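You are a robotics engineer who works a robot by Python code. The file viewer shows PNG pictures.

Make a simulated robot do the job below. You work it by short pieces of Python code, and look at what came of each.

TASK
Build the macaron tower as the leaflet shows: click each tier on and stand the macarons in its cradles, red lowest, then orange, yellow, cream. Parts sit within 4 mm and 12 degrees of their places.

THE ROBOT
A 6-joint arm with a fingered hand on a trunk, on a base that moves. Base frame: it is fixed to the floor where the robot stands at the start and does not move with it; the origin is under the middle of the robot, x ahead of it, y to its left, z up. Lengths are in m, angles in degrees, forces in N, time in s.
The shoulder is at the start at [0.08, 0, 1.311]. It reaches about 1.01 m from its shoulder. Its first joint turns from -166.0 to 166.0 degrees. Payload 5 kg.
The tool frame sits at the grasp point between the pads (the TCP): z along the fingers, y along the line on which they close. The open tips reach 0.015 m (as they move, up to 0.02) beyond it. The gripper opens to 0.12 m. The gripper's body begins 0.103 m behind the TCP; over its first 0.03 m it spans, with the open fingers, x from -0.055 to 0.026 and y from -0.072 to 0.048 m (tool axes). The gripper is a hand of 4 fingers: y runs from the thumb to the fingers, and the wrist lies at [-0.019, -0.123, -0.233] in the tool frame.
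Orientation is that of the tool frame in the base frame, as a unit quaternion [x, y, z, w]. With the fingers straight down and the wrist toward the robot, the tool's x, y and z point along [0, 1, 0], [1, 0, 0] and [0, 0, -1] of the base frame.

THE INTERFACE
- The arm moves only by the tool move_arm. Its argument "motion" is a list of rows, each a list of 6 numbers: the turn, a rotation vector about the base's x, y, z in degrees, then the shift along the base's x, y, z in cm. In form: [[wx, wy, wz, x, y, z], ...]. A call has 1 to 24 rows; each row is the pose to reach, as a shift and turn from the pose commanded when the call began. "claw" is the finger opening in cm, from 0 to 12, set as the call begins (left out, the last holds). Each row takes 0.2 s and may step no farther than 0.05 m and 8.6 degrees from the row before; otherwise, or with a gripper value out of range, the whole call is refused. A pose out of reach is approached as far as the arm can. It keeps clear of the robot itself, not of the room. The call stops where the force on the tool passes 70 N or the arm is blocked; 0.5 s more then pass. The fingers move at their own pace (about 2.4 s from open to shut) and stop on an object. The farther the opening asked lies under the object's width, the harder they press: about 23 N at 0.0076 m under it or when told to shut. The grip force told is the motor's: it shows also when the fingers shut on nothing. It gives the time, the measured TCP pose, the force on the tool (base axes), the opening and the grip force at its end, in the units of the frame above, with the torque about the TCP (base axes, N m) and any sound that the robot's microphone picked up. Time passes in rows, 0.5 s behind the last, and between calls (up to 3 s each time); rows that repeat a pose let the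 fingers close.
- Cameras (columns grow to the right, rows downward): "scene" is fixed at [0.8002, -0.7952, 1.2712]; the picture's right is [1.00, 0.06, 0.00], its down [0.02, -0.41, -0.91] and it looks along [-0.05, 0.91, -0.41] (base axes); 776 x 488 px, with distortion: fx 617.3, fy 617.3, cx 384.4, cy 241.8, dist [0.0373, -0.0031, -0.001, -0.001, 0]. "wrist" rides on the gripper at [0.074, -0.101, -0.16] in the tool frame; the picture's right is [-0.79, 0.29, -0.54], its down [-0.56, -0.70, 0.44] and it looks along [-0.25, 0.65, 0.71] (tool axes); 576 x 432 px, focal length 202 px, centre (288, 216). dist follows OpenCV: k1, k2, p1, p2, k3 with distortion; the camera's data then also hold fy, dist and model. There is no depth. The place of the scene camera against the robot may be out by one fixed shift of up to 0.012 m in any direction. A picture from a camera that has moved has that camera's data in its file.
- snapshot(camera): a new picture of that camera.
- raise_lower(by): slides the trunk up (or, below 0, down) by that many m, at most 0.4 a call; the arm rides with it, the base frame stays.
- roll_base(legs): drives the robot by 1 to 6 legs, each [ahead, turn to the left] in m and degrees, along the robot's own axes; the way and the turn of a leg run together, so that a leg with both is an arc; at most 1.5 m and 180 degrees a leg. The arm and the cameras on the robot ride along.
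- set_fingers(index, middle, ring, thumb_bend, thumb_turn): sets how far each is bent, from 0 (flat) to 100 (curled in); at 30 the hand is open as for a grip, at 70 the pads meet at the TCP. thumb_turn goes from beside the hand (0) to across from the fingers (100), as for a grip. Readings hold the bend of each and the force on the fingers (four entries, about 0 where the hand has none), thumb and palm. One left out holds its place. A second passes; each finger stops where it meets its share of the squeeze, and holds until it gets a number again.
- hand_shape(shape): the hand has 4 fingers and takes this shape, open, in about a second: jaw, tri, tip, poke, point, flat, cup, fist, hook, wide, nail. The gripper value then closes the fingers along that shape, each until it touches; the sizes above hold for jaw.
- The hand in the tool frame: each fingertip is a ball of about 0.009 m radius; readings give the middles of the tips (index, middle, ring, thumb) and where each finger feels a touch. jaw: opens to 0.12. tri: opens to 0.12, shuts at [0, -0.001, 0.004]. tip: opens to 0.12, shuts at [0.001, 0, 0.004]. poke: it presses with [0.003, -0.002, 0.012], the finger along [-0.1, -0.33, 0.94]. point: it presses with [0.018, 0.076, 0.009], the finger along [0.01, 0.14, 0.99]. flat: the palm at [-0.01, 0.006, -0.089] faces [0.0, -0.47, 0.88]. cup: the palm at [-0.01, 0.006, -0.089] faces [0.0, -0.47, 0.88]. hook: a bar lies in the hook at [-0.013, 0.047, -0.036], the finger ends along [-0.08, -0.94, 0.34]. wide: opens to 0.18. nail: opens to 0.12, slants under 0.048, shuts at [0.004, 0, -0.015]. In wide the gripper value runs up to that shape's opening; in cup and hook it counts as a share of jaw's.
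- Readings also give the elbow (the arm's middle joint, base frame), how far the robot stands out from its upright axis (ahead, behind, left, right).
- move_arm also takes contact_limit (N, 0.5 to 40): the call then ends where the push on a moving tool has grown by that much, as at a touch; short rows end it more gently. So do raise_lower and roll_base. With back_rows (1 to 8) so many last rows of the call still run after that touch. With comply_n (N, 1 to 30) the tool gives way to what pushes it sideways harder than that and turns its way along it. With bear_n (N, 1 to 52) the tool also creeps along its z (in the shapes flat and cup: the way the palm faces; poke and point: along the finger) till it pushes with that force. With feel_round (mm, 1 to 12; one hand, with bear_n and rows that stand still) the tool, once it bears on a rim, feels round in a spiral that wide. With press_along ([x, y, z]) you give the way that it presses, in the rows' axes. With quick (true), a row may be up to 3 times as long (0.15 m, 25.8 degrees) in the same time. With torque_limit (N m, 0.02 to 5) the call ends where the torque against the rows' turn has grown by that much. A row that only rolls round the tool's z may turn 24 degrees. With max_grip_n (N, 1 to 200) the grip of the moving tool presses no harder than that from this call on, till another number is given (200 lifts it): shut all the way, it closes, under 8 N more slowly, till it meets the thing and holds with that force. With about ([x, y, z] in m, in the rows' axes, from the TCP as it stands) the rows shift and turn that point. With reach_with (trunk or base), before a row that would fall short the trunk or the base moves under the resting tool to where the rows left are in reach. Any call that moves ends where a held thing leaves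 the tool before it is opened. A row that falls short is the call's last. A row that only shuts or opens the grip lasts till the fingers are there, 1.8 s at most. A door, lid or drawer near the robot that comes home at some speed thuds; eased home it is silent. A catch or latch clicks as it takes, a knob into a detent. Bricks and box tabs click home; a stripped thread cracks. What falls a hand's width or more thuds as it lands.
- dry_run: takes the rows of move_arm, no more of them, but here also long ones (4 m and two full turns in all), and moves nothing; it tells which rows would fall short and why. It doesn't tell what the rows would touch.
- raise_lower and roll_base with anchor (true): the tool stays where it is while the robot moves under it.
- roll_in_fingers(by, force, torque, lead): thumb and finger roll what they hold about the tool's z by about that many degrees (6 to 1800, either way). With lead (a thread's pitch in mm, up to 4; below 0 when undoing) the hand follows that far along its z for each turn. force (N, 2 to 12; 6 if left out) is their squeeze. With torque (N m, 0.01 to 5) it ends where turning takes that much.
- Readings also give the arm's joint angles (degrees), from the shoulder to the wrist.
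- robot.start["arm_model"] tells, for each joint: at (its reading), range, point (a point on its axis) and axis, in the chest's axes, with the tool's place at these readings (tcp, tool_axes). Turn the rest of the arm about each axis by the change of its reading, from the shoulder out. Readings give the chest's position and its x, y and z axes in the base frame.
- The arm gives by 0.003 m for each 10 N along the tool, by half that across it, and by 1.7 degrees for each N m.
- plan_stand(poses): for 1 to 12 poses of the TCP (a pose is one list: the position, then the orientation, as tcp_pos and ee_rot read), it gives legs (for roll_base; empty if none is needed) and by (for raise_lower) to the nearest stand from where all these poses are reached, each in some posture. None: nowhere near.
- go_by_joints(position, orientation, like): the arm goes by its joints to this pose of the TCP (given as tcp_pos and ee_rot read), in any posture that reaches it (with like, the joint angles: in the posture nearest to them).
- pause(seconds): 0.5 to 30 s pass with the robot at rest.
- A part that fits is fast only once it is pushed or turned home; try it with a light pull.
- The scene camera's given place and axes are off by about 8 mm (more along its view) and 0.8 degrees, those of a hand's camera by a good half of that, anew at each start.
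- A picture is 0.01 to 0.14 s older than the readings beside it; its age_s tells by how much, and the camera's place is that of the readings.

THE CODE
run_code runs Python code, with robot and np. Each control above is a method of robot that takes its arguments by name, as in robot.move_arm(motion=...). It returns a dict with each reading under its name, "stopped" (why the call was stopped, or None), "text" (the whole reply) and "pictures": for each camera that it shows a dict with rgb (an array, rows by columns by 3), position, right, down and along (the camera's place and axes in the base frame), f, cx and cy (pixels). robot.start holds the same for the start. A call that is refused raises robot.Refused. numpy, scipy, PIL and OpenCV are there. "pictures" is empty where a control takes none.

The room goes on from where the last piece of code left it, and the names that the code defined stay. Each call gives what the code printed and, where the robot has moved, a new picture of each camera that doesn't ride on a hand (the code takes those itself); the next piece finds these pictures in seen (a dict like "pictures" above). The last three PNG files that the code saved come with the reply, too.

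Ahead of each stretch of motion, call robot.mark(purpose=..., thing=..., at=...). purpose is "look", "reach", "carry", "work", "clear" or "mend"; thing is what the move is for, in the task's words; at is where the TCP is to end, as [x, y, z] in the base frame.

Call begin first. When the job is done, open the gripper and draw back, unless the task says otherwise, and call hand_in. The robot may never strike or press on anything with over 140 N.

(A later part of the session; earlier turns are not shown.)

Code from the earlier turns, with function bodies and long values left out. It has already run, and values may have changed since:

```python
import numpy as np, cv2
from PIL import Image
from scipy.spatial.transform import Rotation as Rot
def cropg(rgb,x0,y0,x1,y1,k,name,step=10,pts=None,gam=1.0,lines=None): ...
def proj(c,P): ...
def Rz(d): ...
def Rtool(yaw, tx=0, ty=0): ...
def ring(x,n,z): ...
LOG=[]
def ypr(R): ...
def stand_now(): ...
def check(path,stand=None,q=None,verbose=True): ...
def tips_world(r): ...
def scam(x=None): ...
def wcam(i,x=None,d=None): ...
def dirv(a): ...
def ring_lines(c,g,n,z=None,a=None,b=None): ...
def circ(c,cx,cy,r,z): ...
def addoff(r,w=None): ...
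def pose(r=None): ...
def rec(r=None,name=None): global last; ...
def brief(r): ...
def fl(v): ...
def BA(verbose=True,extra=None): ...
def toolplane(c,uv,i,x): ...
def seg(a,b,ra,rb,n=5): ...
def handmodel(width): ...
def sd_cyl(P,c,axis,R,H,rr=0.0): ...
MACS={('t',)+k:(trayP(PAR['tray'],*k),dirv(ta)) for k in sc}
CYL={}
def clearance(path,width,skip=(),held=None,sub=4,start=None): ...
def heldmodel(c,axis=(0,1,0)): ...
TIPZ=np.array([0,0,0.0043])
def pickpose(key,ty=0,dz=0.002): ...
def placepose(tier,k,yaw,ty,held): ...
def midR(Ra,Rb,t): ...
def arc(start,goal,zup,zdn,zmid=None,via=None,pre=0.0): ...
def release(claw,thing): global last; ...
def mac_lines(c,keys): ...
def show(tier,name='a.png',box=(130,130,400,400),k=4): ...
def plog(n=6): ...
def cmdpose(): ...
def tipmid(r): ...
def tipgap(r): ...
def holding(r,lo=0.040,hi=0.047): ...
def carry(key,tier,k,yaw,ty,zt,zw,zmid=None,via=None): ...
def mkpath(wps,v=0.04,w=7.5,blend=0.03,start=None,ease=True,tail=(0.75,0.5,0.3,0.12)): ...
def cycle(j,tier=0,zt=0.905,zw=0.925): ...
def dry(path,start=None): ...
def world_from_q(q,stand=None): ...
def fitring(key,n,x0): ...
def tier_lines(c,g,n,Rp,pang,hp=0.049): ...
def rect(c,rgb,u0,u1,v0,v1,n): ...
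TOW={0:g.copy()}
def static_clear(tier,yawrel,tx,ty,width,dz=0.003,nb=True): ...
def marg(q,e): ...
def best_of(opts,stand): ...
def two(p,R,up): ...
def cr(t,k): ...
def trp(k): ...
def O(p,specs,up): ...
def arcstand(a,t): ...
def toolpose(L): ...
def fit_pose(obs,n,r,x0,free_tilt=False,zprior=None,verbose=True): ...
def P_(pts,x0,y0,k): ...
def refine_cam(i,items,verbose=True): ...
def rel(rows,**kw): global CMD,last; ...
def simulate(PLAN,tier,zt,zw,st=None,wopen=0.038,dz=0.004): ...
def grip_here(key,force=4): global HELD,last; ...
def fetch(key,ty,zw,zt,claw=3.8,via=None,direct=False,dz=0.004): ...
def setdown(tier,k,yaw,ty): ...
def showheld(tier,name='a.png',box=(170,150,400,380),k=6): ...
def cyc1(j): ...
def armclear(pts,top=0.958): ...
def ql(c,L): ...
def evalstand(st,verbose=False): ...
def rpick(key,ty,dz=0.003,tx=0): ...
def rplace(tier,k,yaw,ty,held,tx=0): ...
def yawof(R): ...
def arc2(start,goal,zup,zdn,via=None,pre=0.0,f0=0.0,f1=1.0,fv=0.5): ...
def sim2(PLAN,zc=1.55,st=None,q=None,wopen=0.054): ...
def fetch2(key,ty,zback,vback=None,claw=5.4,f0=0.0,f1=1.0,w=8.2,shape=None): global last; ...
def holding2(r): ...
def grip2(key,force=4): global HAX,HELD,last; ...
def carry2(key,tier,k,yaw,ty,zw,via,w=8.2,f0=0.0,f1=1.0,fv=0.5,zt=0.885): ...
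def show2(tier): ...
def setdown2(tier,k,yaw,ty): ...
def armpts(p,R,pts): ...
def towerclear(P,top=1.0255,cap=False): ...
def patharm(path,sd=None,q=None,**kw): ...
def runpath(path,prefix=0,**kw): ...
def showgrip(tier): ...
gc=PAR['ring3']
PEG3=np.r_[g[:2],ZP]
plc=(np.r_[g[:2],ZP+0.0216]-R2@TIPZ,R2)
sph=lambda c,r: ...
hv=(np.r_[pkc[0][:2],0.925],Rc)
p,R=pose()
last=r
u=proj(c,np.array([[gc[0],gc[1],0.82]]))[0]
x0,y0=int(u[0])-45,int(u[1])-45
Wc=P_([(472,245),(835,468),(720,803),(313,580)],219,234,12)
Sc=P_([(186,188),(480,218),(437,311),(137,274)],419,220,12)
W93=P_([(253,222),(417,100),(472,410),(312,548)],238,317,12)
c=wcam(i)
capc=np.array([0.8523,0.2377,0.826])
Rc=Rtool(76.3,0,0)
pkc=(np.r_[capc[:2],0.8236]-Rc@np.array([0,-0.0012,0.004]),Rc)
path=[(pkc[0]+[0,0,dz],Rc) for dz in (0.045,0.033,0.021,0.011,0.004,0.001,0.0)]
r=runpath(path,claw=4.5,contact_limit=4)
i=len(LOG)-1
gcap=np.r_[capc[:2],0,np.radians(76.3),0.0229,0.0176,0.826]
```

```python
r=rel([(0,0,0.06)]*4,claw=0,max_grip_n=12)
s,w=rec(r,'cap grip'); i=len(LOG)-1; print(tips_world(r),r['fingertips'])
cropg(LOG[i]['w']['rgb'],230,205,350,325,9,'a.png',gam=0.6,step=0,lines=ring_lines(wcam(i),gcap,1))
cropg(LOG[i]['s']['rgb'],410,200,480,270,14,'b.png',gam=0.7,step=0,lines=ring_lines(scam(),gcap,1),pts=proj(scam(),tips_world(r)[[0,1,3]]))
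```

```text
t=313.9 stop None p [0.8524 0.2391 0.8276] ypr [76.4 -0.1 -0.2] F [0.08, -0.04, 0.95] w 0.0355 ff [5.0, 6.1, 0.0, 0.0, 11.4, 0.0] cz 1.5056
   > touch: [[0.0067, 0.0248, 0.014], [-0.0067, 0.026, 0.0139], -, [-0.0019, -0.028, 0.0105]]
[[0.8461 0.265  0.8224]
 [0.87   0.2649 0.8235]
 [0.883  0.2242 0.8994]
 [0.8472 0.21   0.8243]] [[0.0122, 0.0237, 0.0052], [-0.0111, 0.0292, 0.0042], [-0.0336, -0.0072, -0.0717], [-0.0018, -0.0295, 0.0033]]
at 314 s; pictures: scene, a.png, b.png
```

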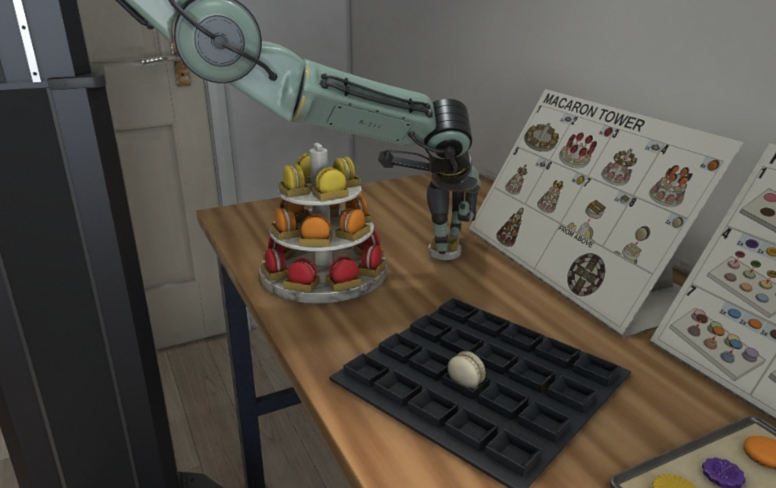

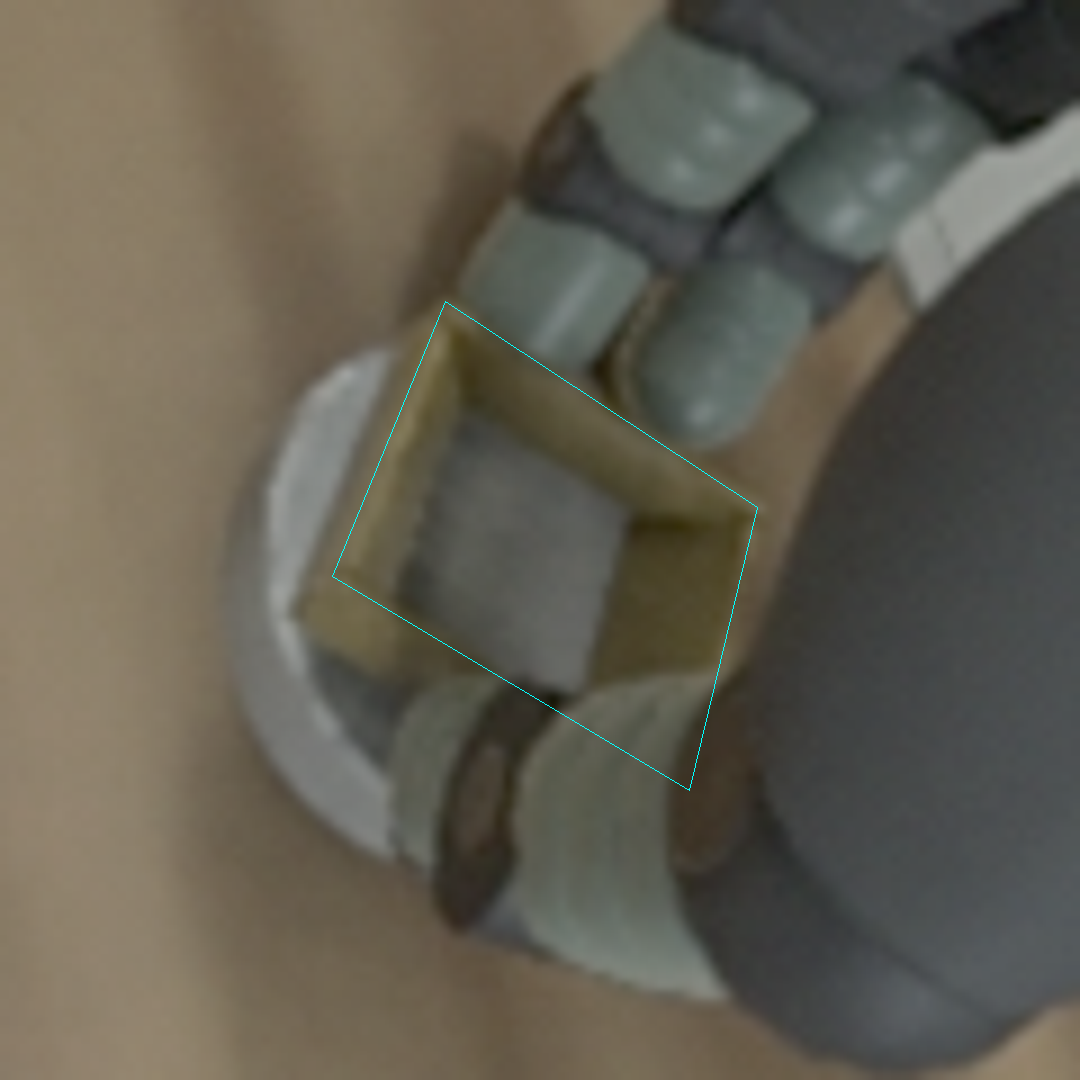

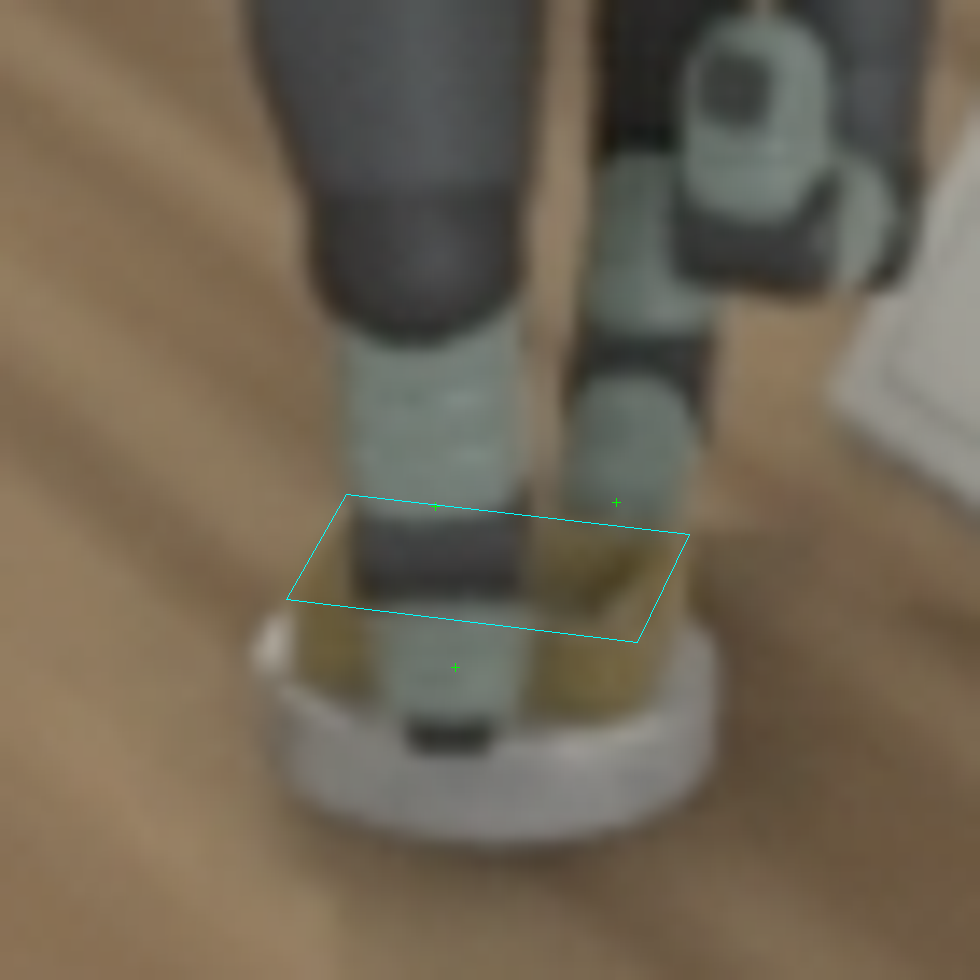

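```python
robot.mark(purpose='carry',thing='top tier',at=fl(plc[0]))
p,R=pose()
r=runpath([(p+[0,0,dz],R) for dz in (0.003,0.009,0.018,0.027,0.032)])
s,w=rec(r,'cap lifted'); i=len(LOG)-1; print(r['fingertips'],r['torque'])
g2=gcap.copy(); g2[6]+=pose()[0][2]-p[2]
cropg(LOG[i]['w']['rgb'],230,205,350,325,9,'a.png',gam=0.6,step=0,lines=ring_lines(wcam(i),g2,1))
cropg(LOG[i]['s']['rgb'],410,190,480,260,14,'b.png',gam=0.7,step=0,lines=ring_lines(scam(),g2,1)+[circ(scam(),g2[0],g2[1],0.03,g2[6]-0.024)])
```

```text
arm clear (11.6, 't2', 25, 0)
t=315.3 stop None p [0.8531 0.238  0.8591] ypr [76.3 -0.  -0.2] F [0.2, 0.2, 0.3] w 0.0355 ff [5.7, 5.8, 0.0, 0.0, 11.3, 0.1] cz 1.5056
   > touch: [[0.0075, 0.0254, 0.0137], [-0.005, 0.025, 0.0141], -, [-0.0021, -0.0281, 0.0097]]
[[0.0122, 0.0237, 0.0052], [-0.0111, 0.0292, 0.0042], [-0.034, -0.0048, -0.0776], [-0.0018, -0.0295, 0.0033]] [0.01, -0.01, 0.01]
at 315 s; pictures: scene, a.png, b.png
```

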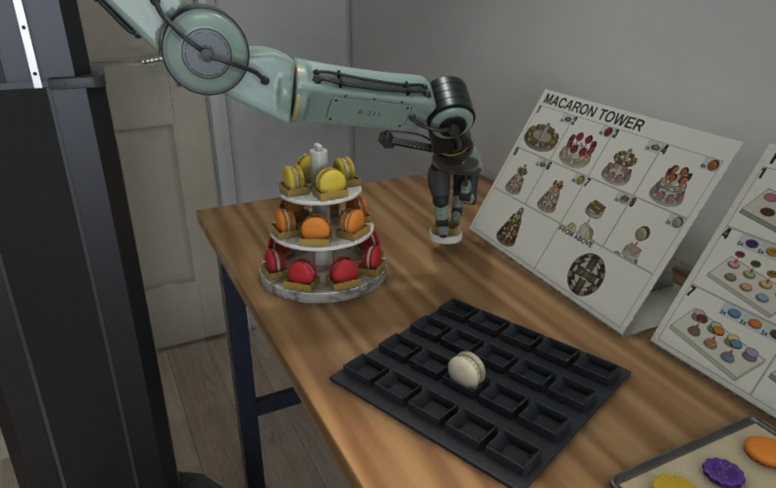

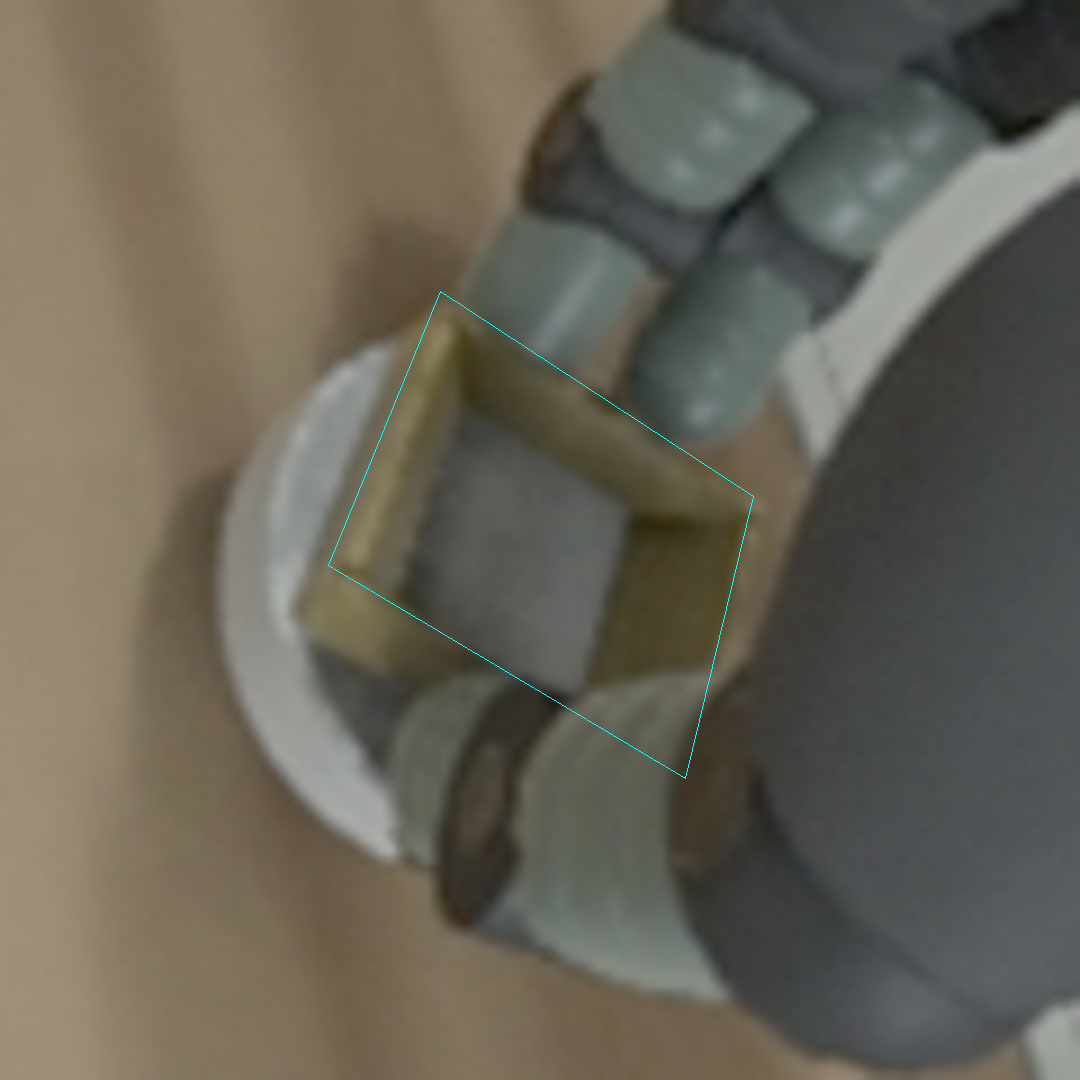

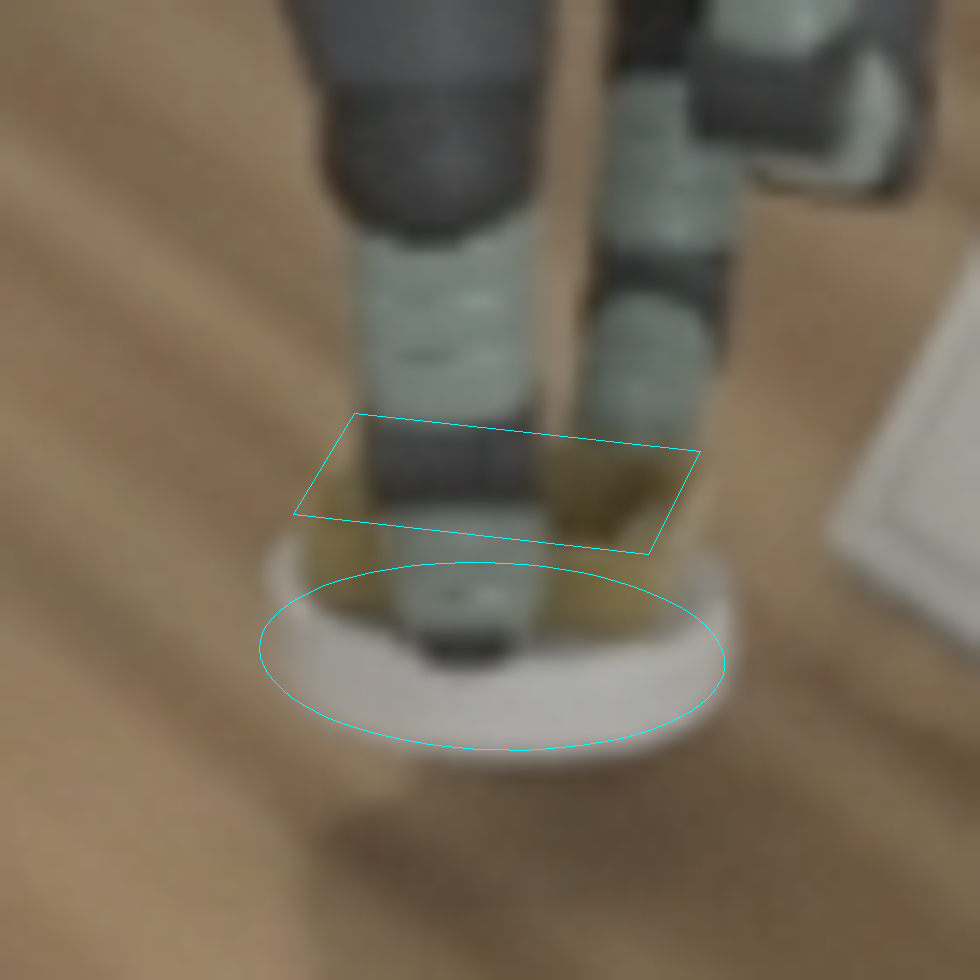

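```python
ig=len(LOG)-2
Wg=P_([(449,305),(757,516),(333,572)],230,205,9)
xg,Rg_=fit_pose([(wcam(ig),Wg)],1,0.0,[*capc,np.radians(76.3)],zprior=(0.826,0.0004))
p,R=toolpose(LOG[ig]); TB=R.T@(xg[:3]-[0,0,0.024]-p); RT=R.T@Rg_; print(TB,ypr(RT))
Rg=Rz(30.4)@RT.T; seat=PEG3-Rg@TB; print(seat,ypr(Rg))
capmodel=np.array([np.r_[TB+RT@np.array([0.024*np.cos(t),0.024*np.sin(t),0.006]),0.0065] for t in np.linspace(0,2*np.pi,16,endpoint=False)]+[np.r_[TB+RT@np.array([0.012*np.cos(t),0.012*np.sin(t),0.006]),0.006] for t in np.linspace(0,2*np.pi,8,endpoint=False)]+[np.r_[TB+RT@np.array([0,0,0.006]),0.006]])
CYL.pop('cap',None)
p,R=pose()
path=mkpath([(np.array([0.84,0.233,0.96]),midR(R,Rg,0.1)),(np.array([0.76,0.195,1.09]),midR(R,Rg,0.7)),(seat+[0,0,0.042],Rg),(seat+[0,0,0.016],Rg)],blend=[0.05,0.05,0.02,0.02],v=0.035)
print(len(path),patharm(path),np.round(check(path,verbose=False)[:3],4),clearance(path,0.036,held=capmodel),clearance(path[:-4],0.036,held=capmodel))
assert clearance(path,0.036,held=capmodel)[0][1]>5
robot.mark(purpose='carry',thing='top tier',at=fl(seat))
r=runpath(path); s,w=rec(r,'cap over'); i=len(LOG)-1; print(r['fingertips'],pose()[0]-seat)
def capshow(i,d=None):
    p,R=toolpose(LOG[i]); 
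    if d is not None: p=p+d[:3]; R=Rot.from_rotvec(d[3:]).as_matrix()@R
    b=p+R@TB; Rm=R@RT; L=ring([0,0,0,0,0.0229,0.0176],1,0.024)@Rm.T+b
    th=np.linspace(0,2*np.pi,60); D=np.c_[0.03*np.cos(th),0.03*np.sin(th),0*th]@Rm.T+b
    c=wcam(i,d=d); cs=scam()
    cropg(LOG[i]['w']['rgb'],170,200,370,400,6,'a.png',gam=0.6,step=0,lines=[proj(c,L[[0,1,2,3,0]]),proj(c,D)]+ring_lines(c,TOW[2],4)+ring_lines(c,TOW[1],6))
    cropg(LOG[i]['s']['rgb'],275,95,365,185,12,'b.png',gam=0.8,step=0,lines=[proj(cs,L[[0,1,2,3,0]]),proj(cs,D),circ(cs,PEG3[0],PEG3[1],0.0137,PEG3[2])])
    print('cap bottom - peg (mm)',(b-PEG3)*1e3)
capshow(i)
```

```text
fit [0.8524 0.2374 0.826 ] yaw 74.99 tilt [-0.  0.] sd [0.4587 0.4339 0.3959] [0.7504 0.0057 0.0057] rms 0.26
[-0.0003 -0.0018  0.0257] (np.float64(1.4535169484195092), np.float64(0.23994028631819947), np.float64(0.07610676102585215))
[0.6448 0.1518 1.0435] (np.float64(31.85352861168636), np.float64(-0.06999593152513427), np.float64(-0.2417935997235089))
15 (21.1, 't2', 25, 0) [11.7765  1.0973  0.    ] [('peg2', 8.3), ('post2', 15.3), (('c', 2, 0), 35.7)] [('peg2', 35.1), ('post2', 42.0), (('c', 2, 0), 61.3)]
arm clear (21.1, 't2', 25, 0)
t=318.6 stop None p [0.6453 0.1521 1.0599] ypr [31.9 -0.1 -0.1] F [0.0, -0.7, -0.5] w 0.0355 ff [5.5, 5.4, 0.0, 0.0, 11.2, 0.0] cz 1.5056
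   > touch: [[0.0069, 0.0238, 0.0138], [-0.0071, 0.0262, 0.0152], -, [-0.0025, -0.0279, 0.0112]]
[[0.0122, 0.0237, 0.0052], [-0.0111, 0.0292, 0.0042], [-0.034, -0.0048, -0.0776], [-0.0018, -0.0295, 0.0033]] [0.0005 0.0004 0.0164]
cap bottom - peg (mm) [ 0.5274  0.4724 16.3848]
at 319 s; pictures: scene, a.png, b.png
```

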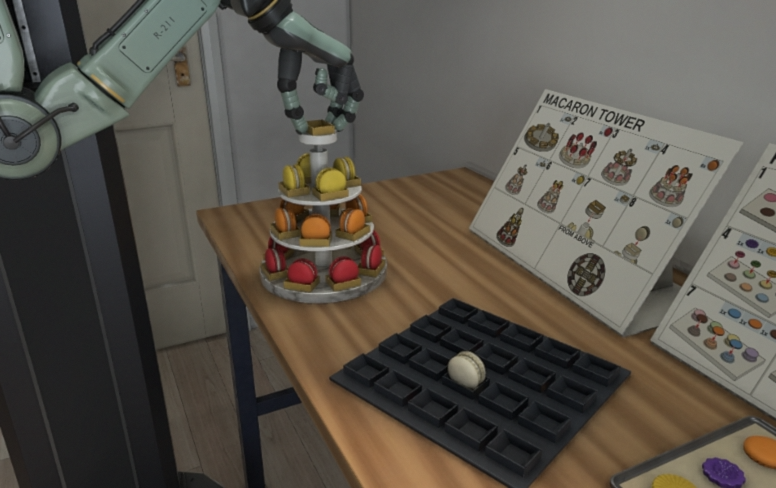

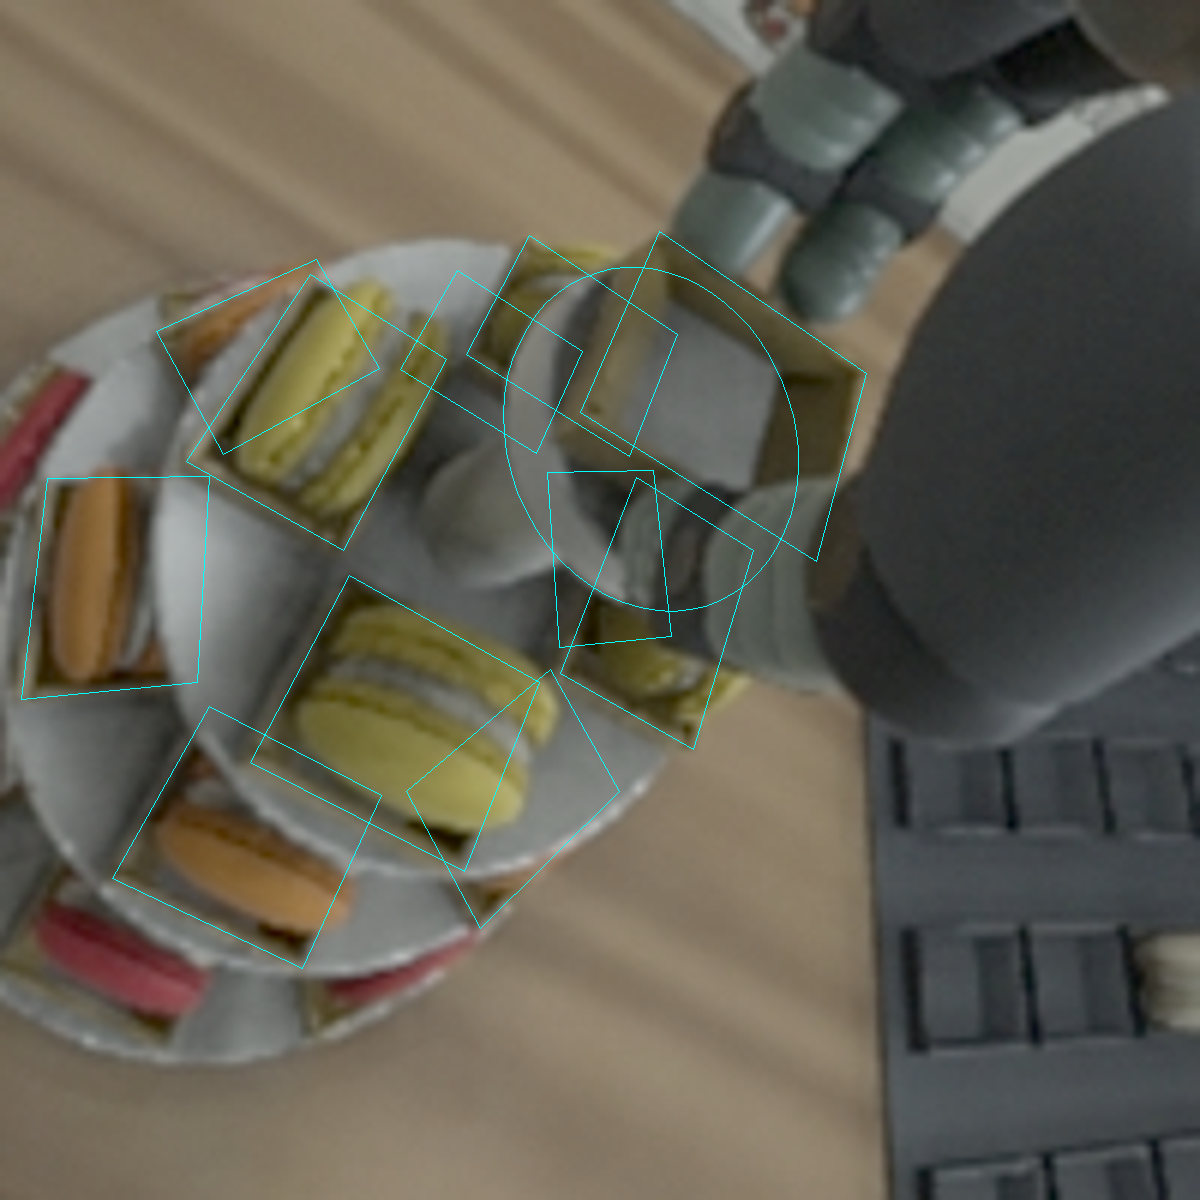

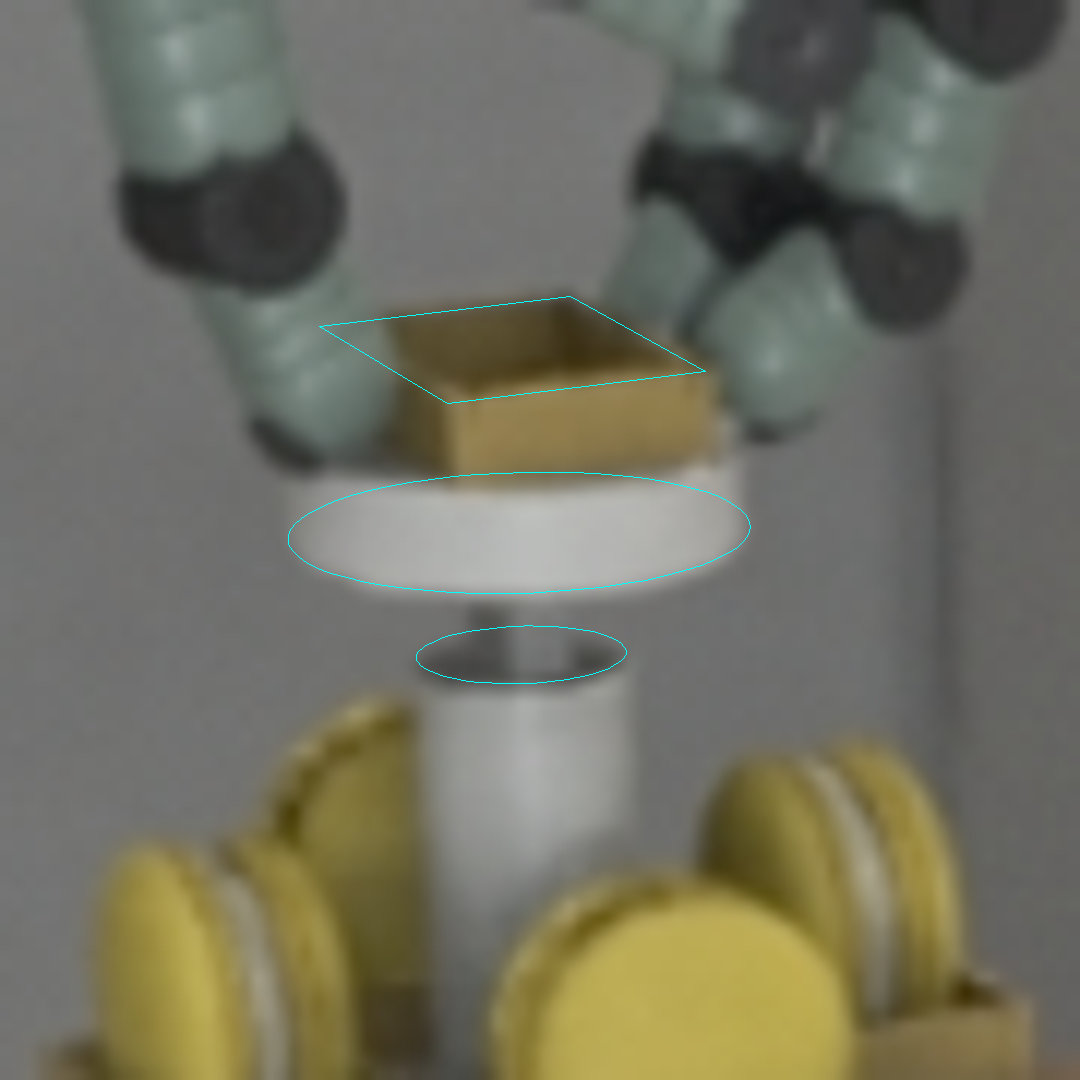

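```python
seat2=seat+0.0004*dirv(30.4)
robot.mark(purpose='work',thing='top tier',at=fl(seat2))
r=runpath([(seat2+[0,0,dz],Rg) for dz in (0.010,0.005,0.0,-0.003,-0.005,-0.007)],contact_limit=9)
s,w=rec(r,'cap press'); i=len(LOG)-1; print(pose()[0]-seat2,r['fingertips'],r['torque']); capshow(i)
```

```text
arm clear (81.0, 'post', 30, 5)
t=320.5 stop stopped in row 6: the force on the tool changed by as much as was asked; the commanded pose now lies on the row's line, as far along as the tool got p [0.6451 0.1526 1.0436] ypr [31.9 -0.6 -0.2] F [1.0, 0.2, 0.6] w 0.0357 ff [5.2, 6.0, 0.0, 0.0, 11.8, 0.1] cz 1.5056
   > touch: [[0.0073, 0.0246, 0.0142], [-0.0058, 0.0258, 0.0141], -, [-0.002, -0.0276, 0.0102]]
   > heard: snap
   > stopped in row 6: the force on the tool changed by as much as was asked; the commanded pose now lies on the row's line, as far along as the tool got
[0.     0.0007 0.0001] [[0.0122, 0.0237, 0.0052], [-0.0113, 0.0287, 0.0042], [-0.034, -0.0048, -0.0776], [-0.0018, -0.0295, 0.0033]] [-0.02, -0.07, 0.03]
cap bottom - peg (mm) [0.5722 1.0306 0.095 ]
at 320 s; pictures: scene, a.png, b.png
```

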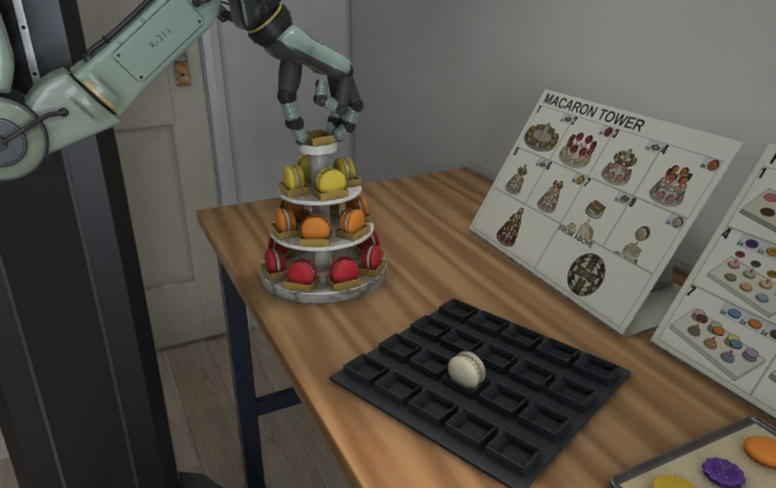

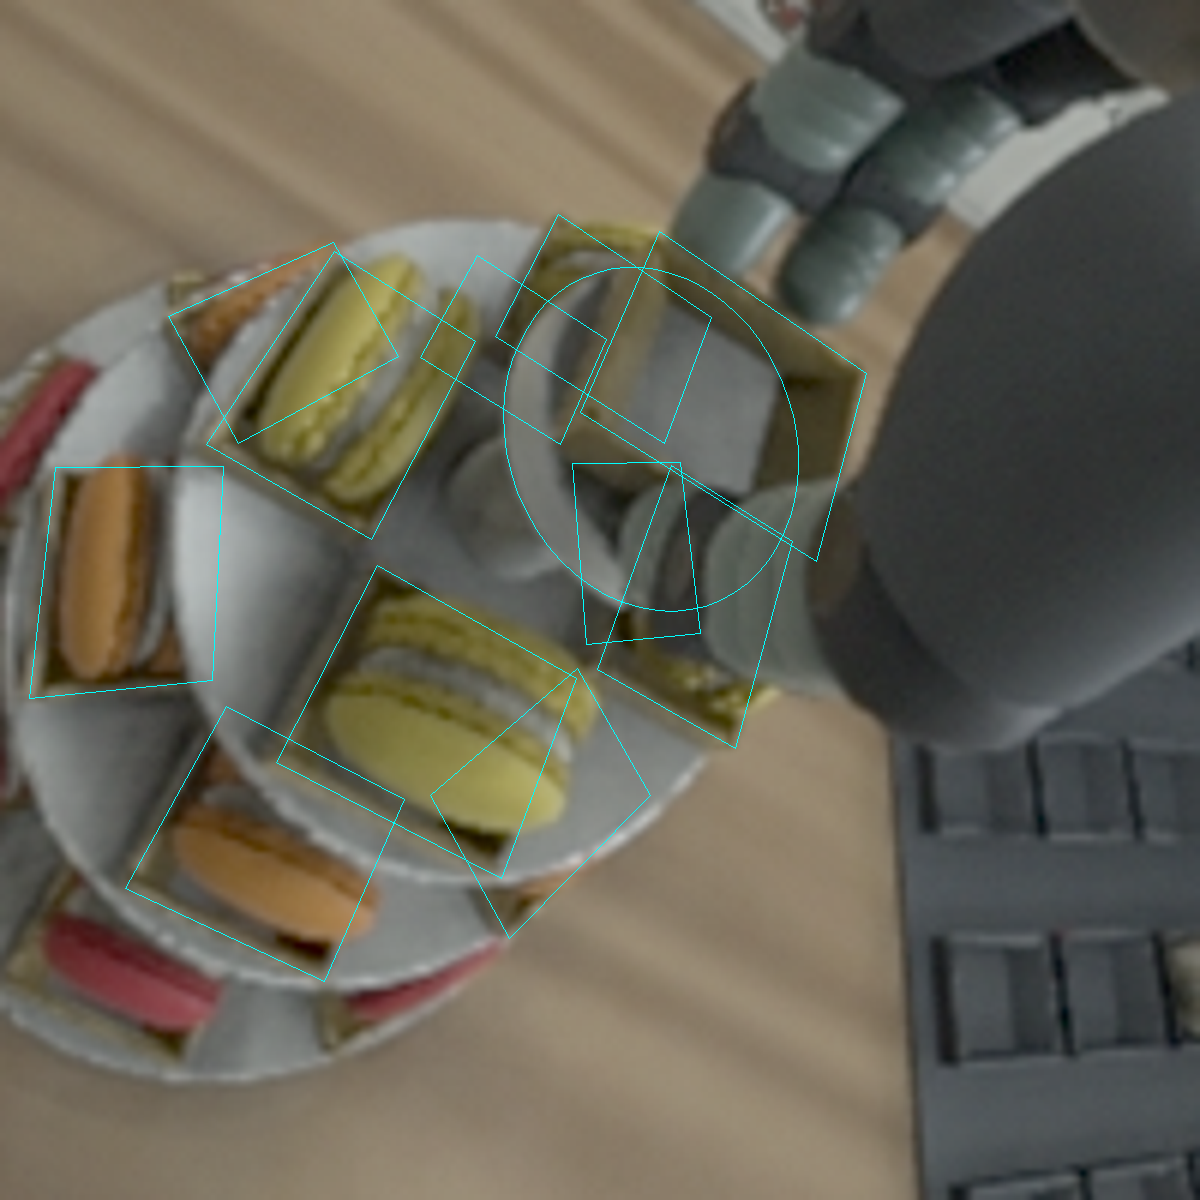

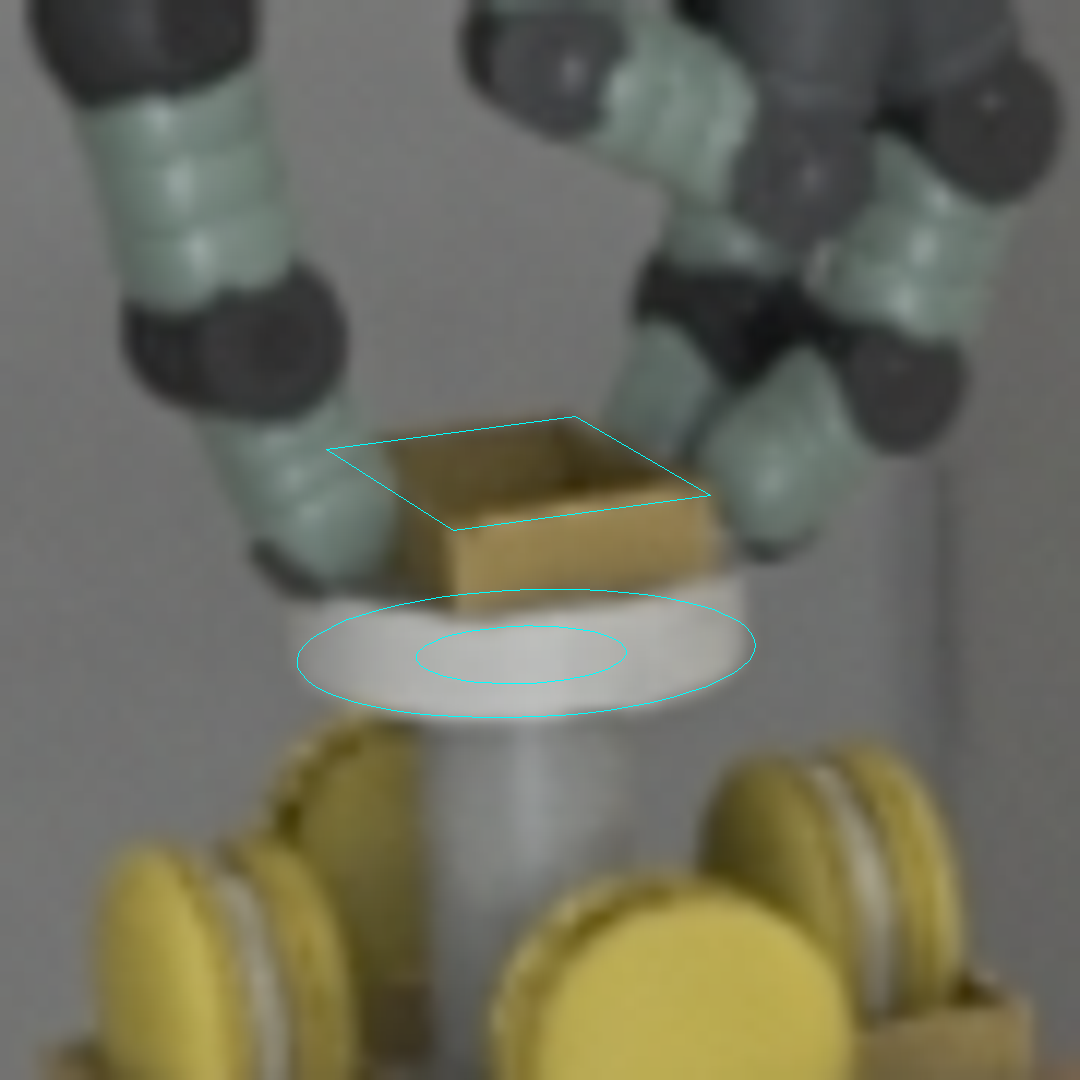

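```python
p0_=pose()[0].copy()
robot.mark(purpose='work',thing='top tier',at=fl(p0_+[0,0,0.0012]))
r=rel([(0,0,0.07),(0,0,0.125),(0,0,0.125),(0,0,0.125)])
print((pose()[0]-p0_)*1e3, r['force'], r.get('mean force'),r['fingertips'])
```

```text
t=321.3 stop None p [0.6458 0.1525 1.0443] ypr [31.9 -0.3 -0.3] F [-0.86, 2.72, -2.51] w 0.0353 ff [5.6, 5.8, 0.0, 0.0, 10.2, 0.1] cz 1.5056
   > touch: [[0.0073, 0.025, 0.0131], [-0.0048, 0.0264, 0.0143], -, [-0.002, -0.0276, 0.0093]]
[ 0.6073 -0.1837  0.7357] [-0.9, 1.2, -2.7] [-0.86, 2.72, -2.51] [[0.0122, 0.0237, 0.0052], [-0.0113, 0.0287, 0.0042], [-0.034, -0.0048, -0.0776], [-0.0018, -0.0295, 0.0033]]
at 321 s; pictures: scene
```

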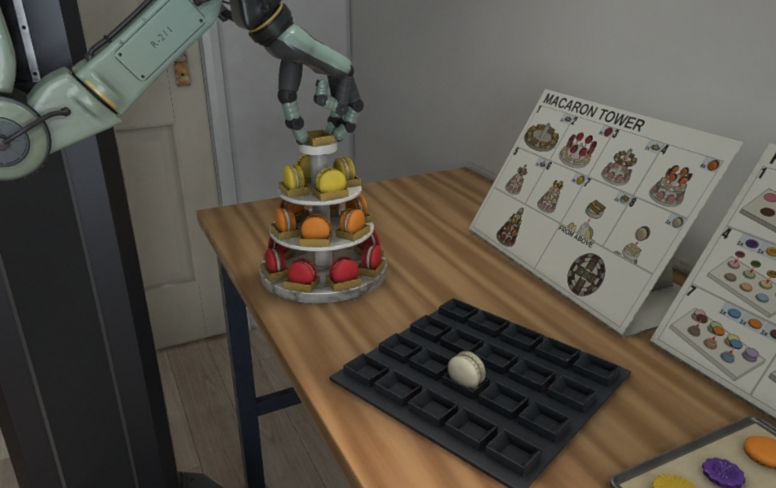

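```python
robot.mark(purpose='clear',thing='top tier',at=fl(pose()[0]))
r=rel([(0,0,-0.03)]*4,claw=5.6)
s,w=rec(r,'cap open'); i=len(LOG)-1; print(r['fingertips'])
TOW[3]=np.r_[PEG3[:2],0,np.radians(30.4),0.0229,0.0176,PEG3[2]+0.024]
cropg(LOG[i]['w']['rgb'],230,205,350,325,9,'a.png',gam=0.6,step=0,lines=ring_lines(wcam(i),TOW[3],1))
cropg(LOG[i]['s']['rgb'],275,105,365,195,12,'b.png',gam=0.8,step=0,lines=ring_lines(scam(),TOW[3],1)+ring_lines(scam(),TOW[2],4))
CYL.pop('peg2',None); CYL['capd']=(PEG3[0],PEG3[1],PEG3[2],PEG3[2]+0.024,0.030); ARMKW={'cap':True}
sd=stand_now()
for ty in (0,-10,-15,-25):
    pk=pickpose((1,2),ty,0.004); g_,R_,cen,a=placepose(3,0,30,ty,TIPZ+[0,0,0.004])
    print(ty,'pick',best_of([('x',[pk,(pk[0]+[0,0,0.06],pk[1])])],sd)[0],patharm([pk],cap=True),'place',best_of([('x',[(g_,R_),(g_+[0,0,0.04],R_)])],sd)[0],g_)
```

```text
t=322.9 stop None p [0.6451 0.1512 1.0436] ypr [31.9  0.  -0.4] F [0.03, 0.26, 0.28] w 0.0554 ff [0.0, 0.1, 0.0, 0.0, 0.1, 0.0] cz 1.5056
[[0.0119, 0.0371, 0.0052], [-0.0119, 0.0364, 0.0045], [-0.033, -0.0078, -0.0651], [-0.0001, -0.0398, 0.0028]]
0 pick 34.2 (226.3, 't2', 10, 0) place 9.0 [0.6435 0.1505 1.0606]
-10 pick 35.0 (210.2, 't2', 12, 0) place 9.5 [0.6428 0.1518 1.0605]
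-15 pick 32.1 (203.7, 't2', 13, 0) place 10.4 [0.6424 0.1524 1.0603]
-25 pick 26.7 (179.7, 't0', 25, 0) place 12.8 [0.6417 0.1536 1.0598]
at 323 s; pictures: scene, a.png, b.png
```

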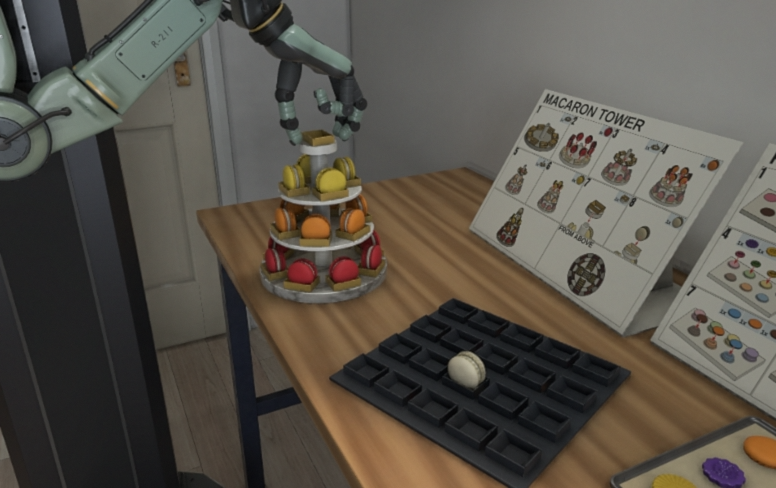

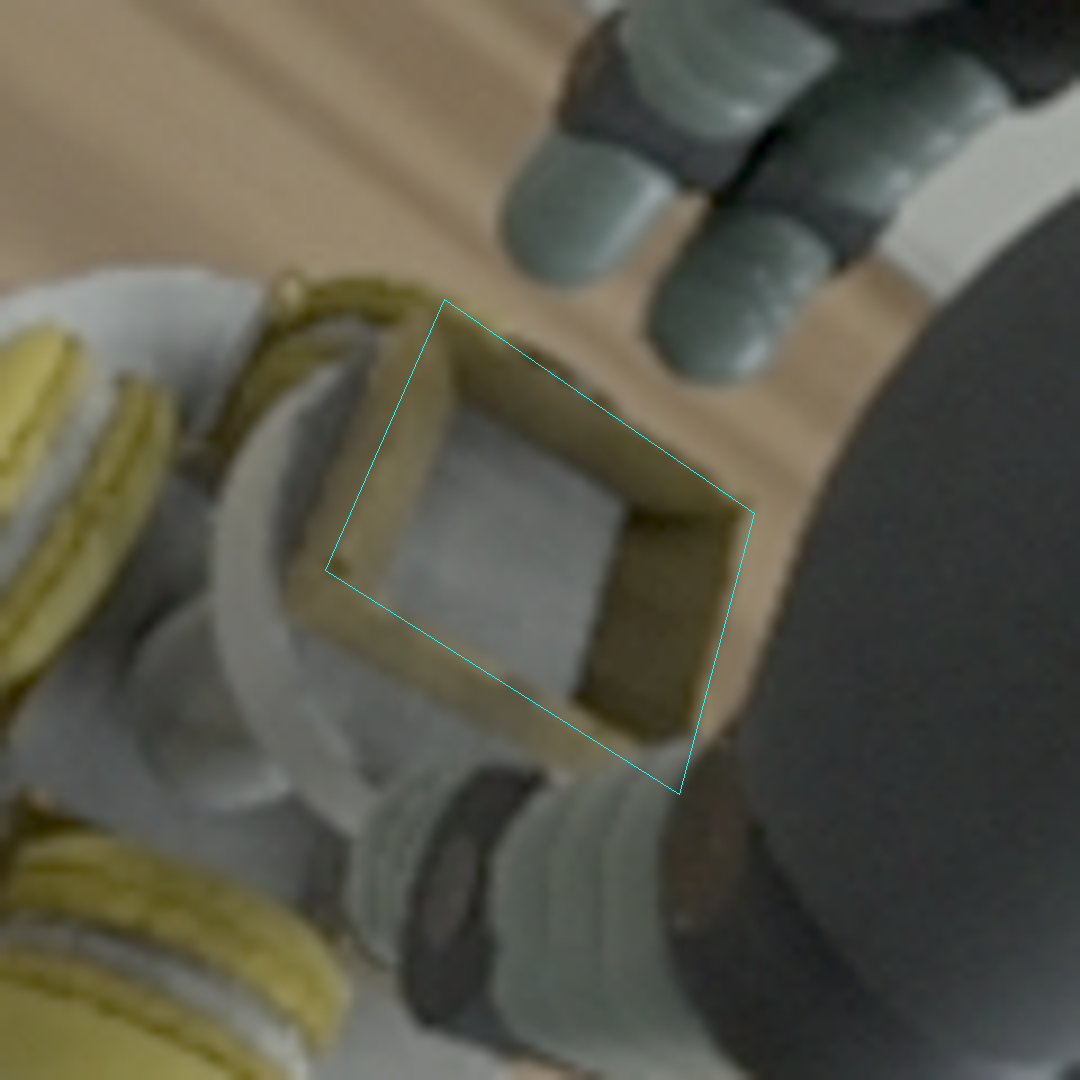

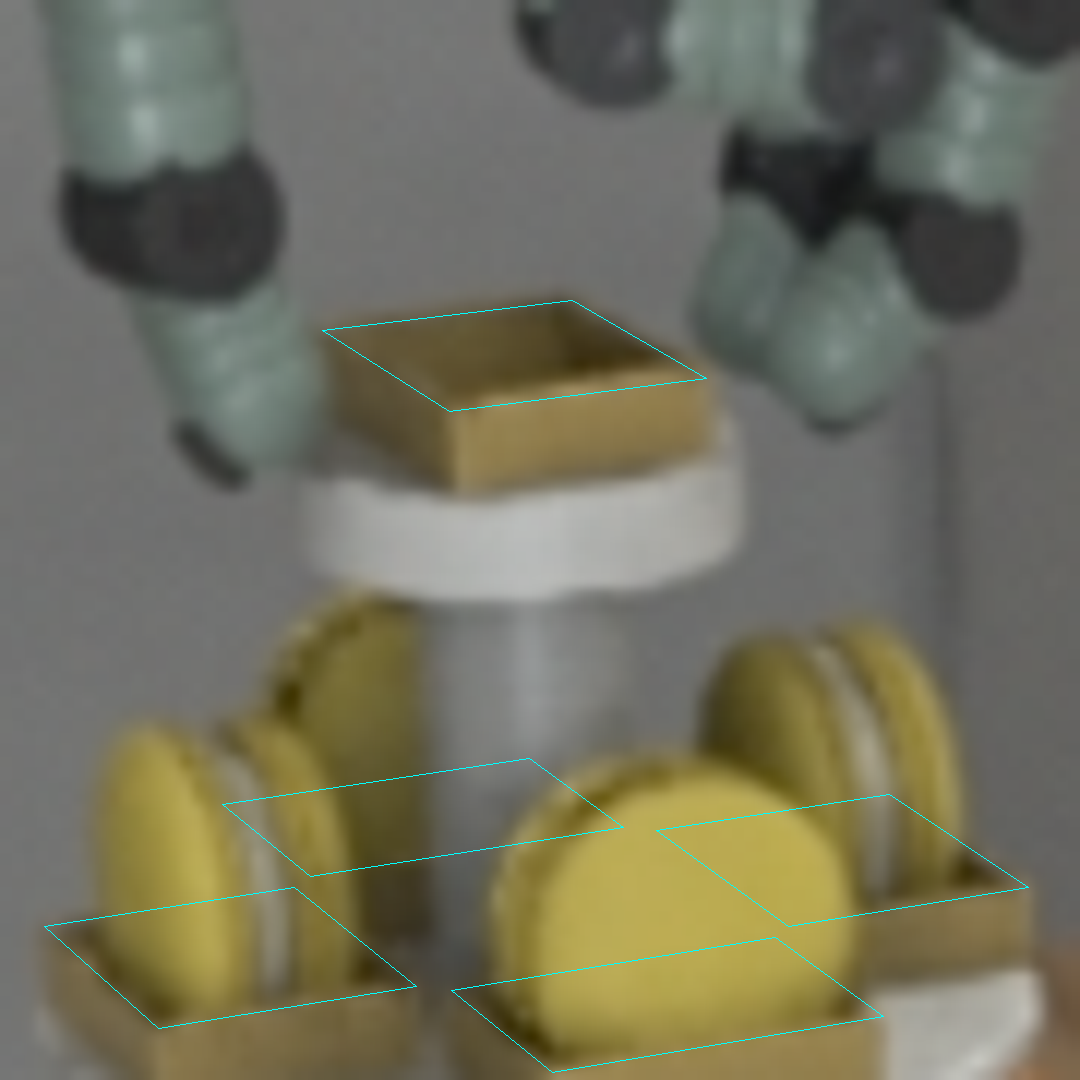

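```python
key=(1,2); TY=-10
pk=pickpose(key,TY,0.004); p,R=pose()
hv=(pk[0]+[0,0,0.055],pk[1])
path=mkpath([(np.r_[p[:2],1.09],R),(np.array([0.77,-0.03,1.05]),midR(R,pk[1],0.6)),(pk[0]+[0,0,0.10],pk[1]),hv],blend=[0.02,0.08,0.03,0.03],v=0.042)
print(len(path),clearance(path,0.056))
robot.mark(purpose='reach',thing='cream macaron',at=fl(pk[0]))
r=runpath(path); assert r['stopped'] is None
s,w=rec(r,'cream hover'); i=len(LOG)-1
cropg(LOG[i]['w']['rgb'],200,210,340,350,7,'a.png',gam=0.6,step=0,lines=mac_lines(wcam(i),[('t',)+key]))
cropg(LOG[i]['s']['rgb'],250,110,400,310,5,'b.png',gam=0.8,step=0,lines=ring_lines(scam(),TOW[3],1)+mac_lines(scam(),[q for q in MACS if q[:2]==('c',2)]))
```

```text
15 [('capd', -3.3), ('post2', 24.6), (('c', 2, 0), 35.6)]
arm clear (91.1, 'cap', 30, 0)
t=326.2 stop None p [ 0.8661 -0.157   0.8916] ypr [50.8 -0.1 -9.5] F [0.3, -0.1, 0.9] w 0.0557 ff [0.1, 0.1, 0.1, 0.0, 0.0, 0.0] cz 1.5056
at 326 s; pictures: scene, a.png, b.png
```

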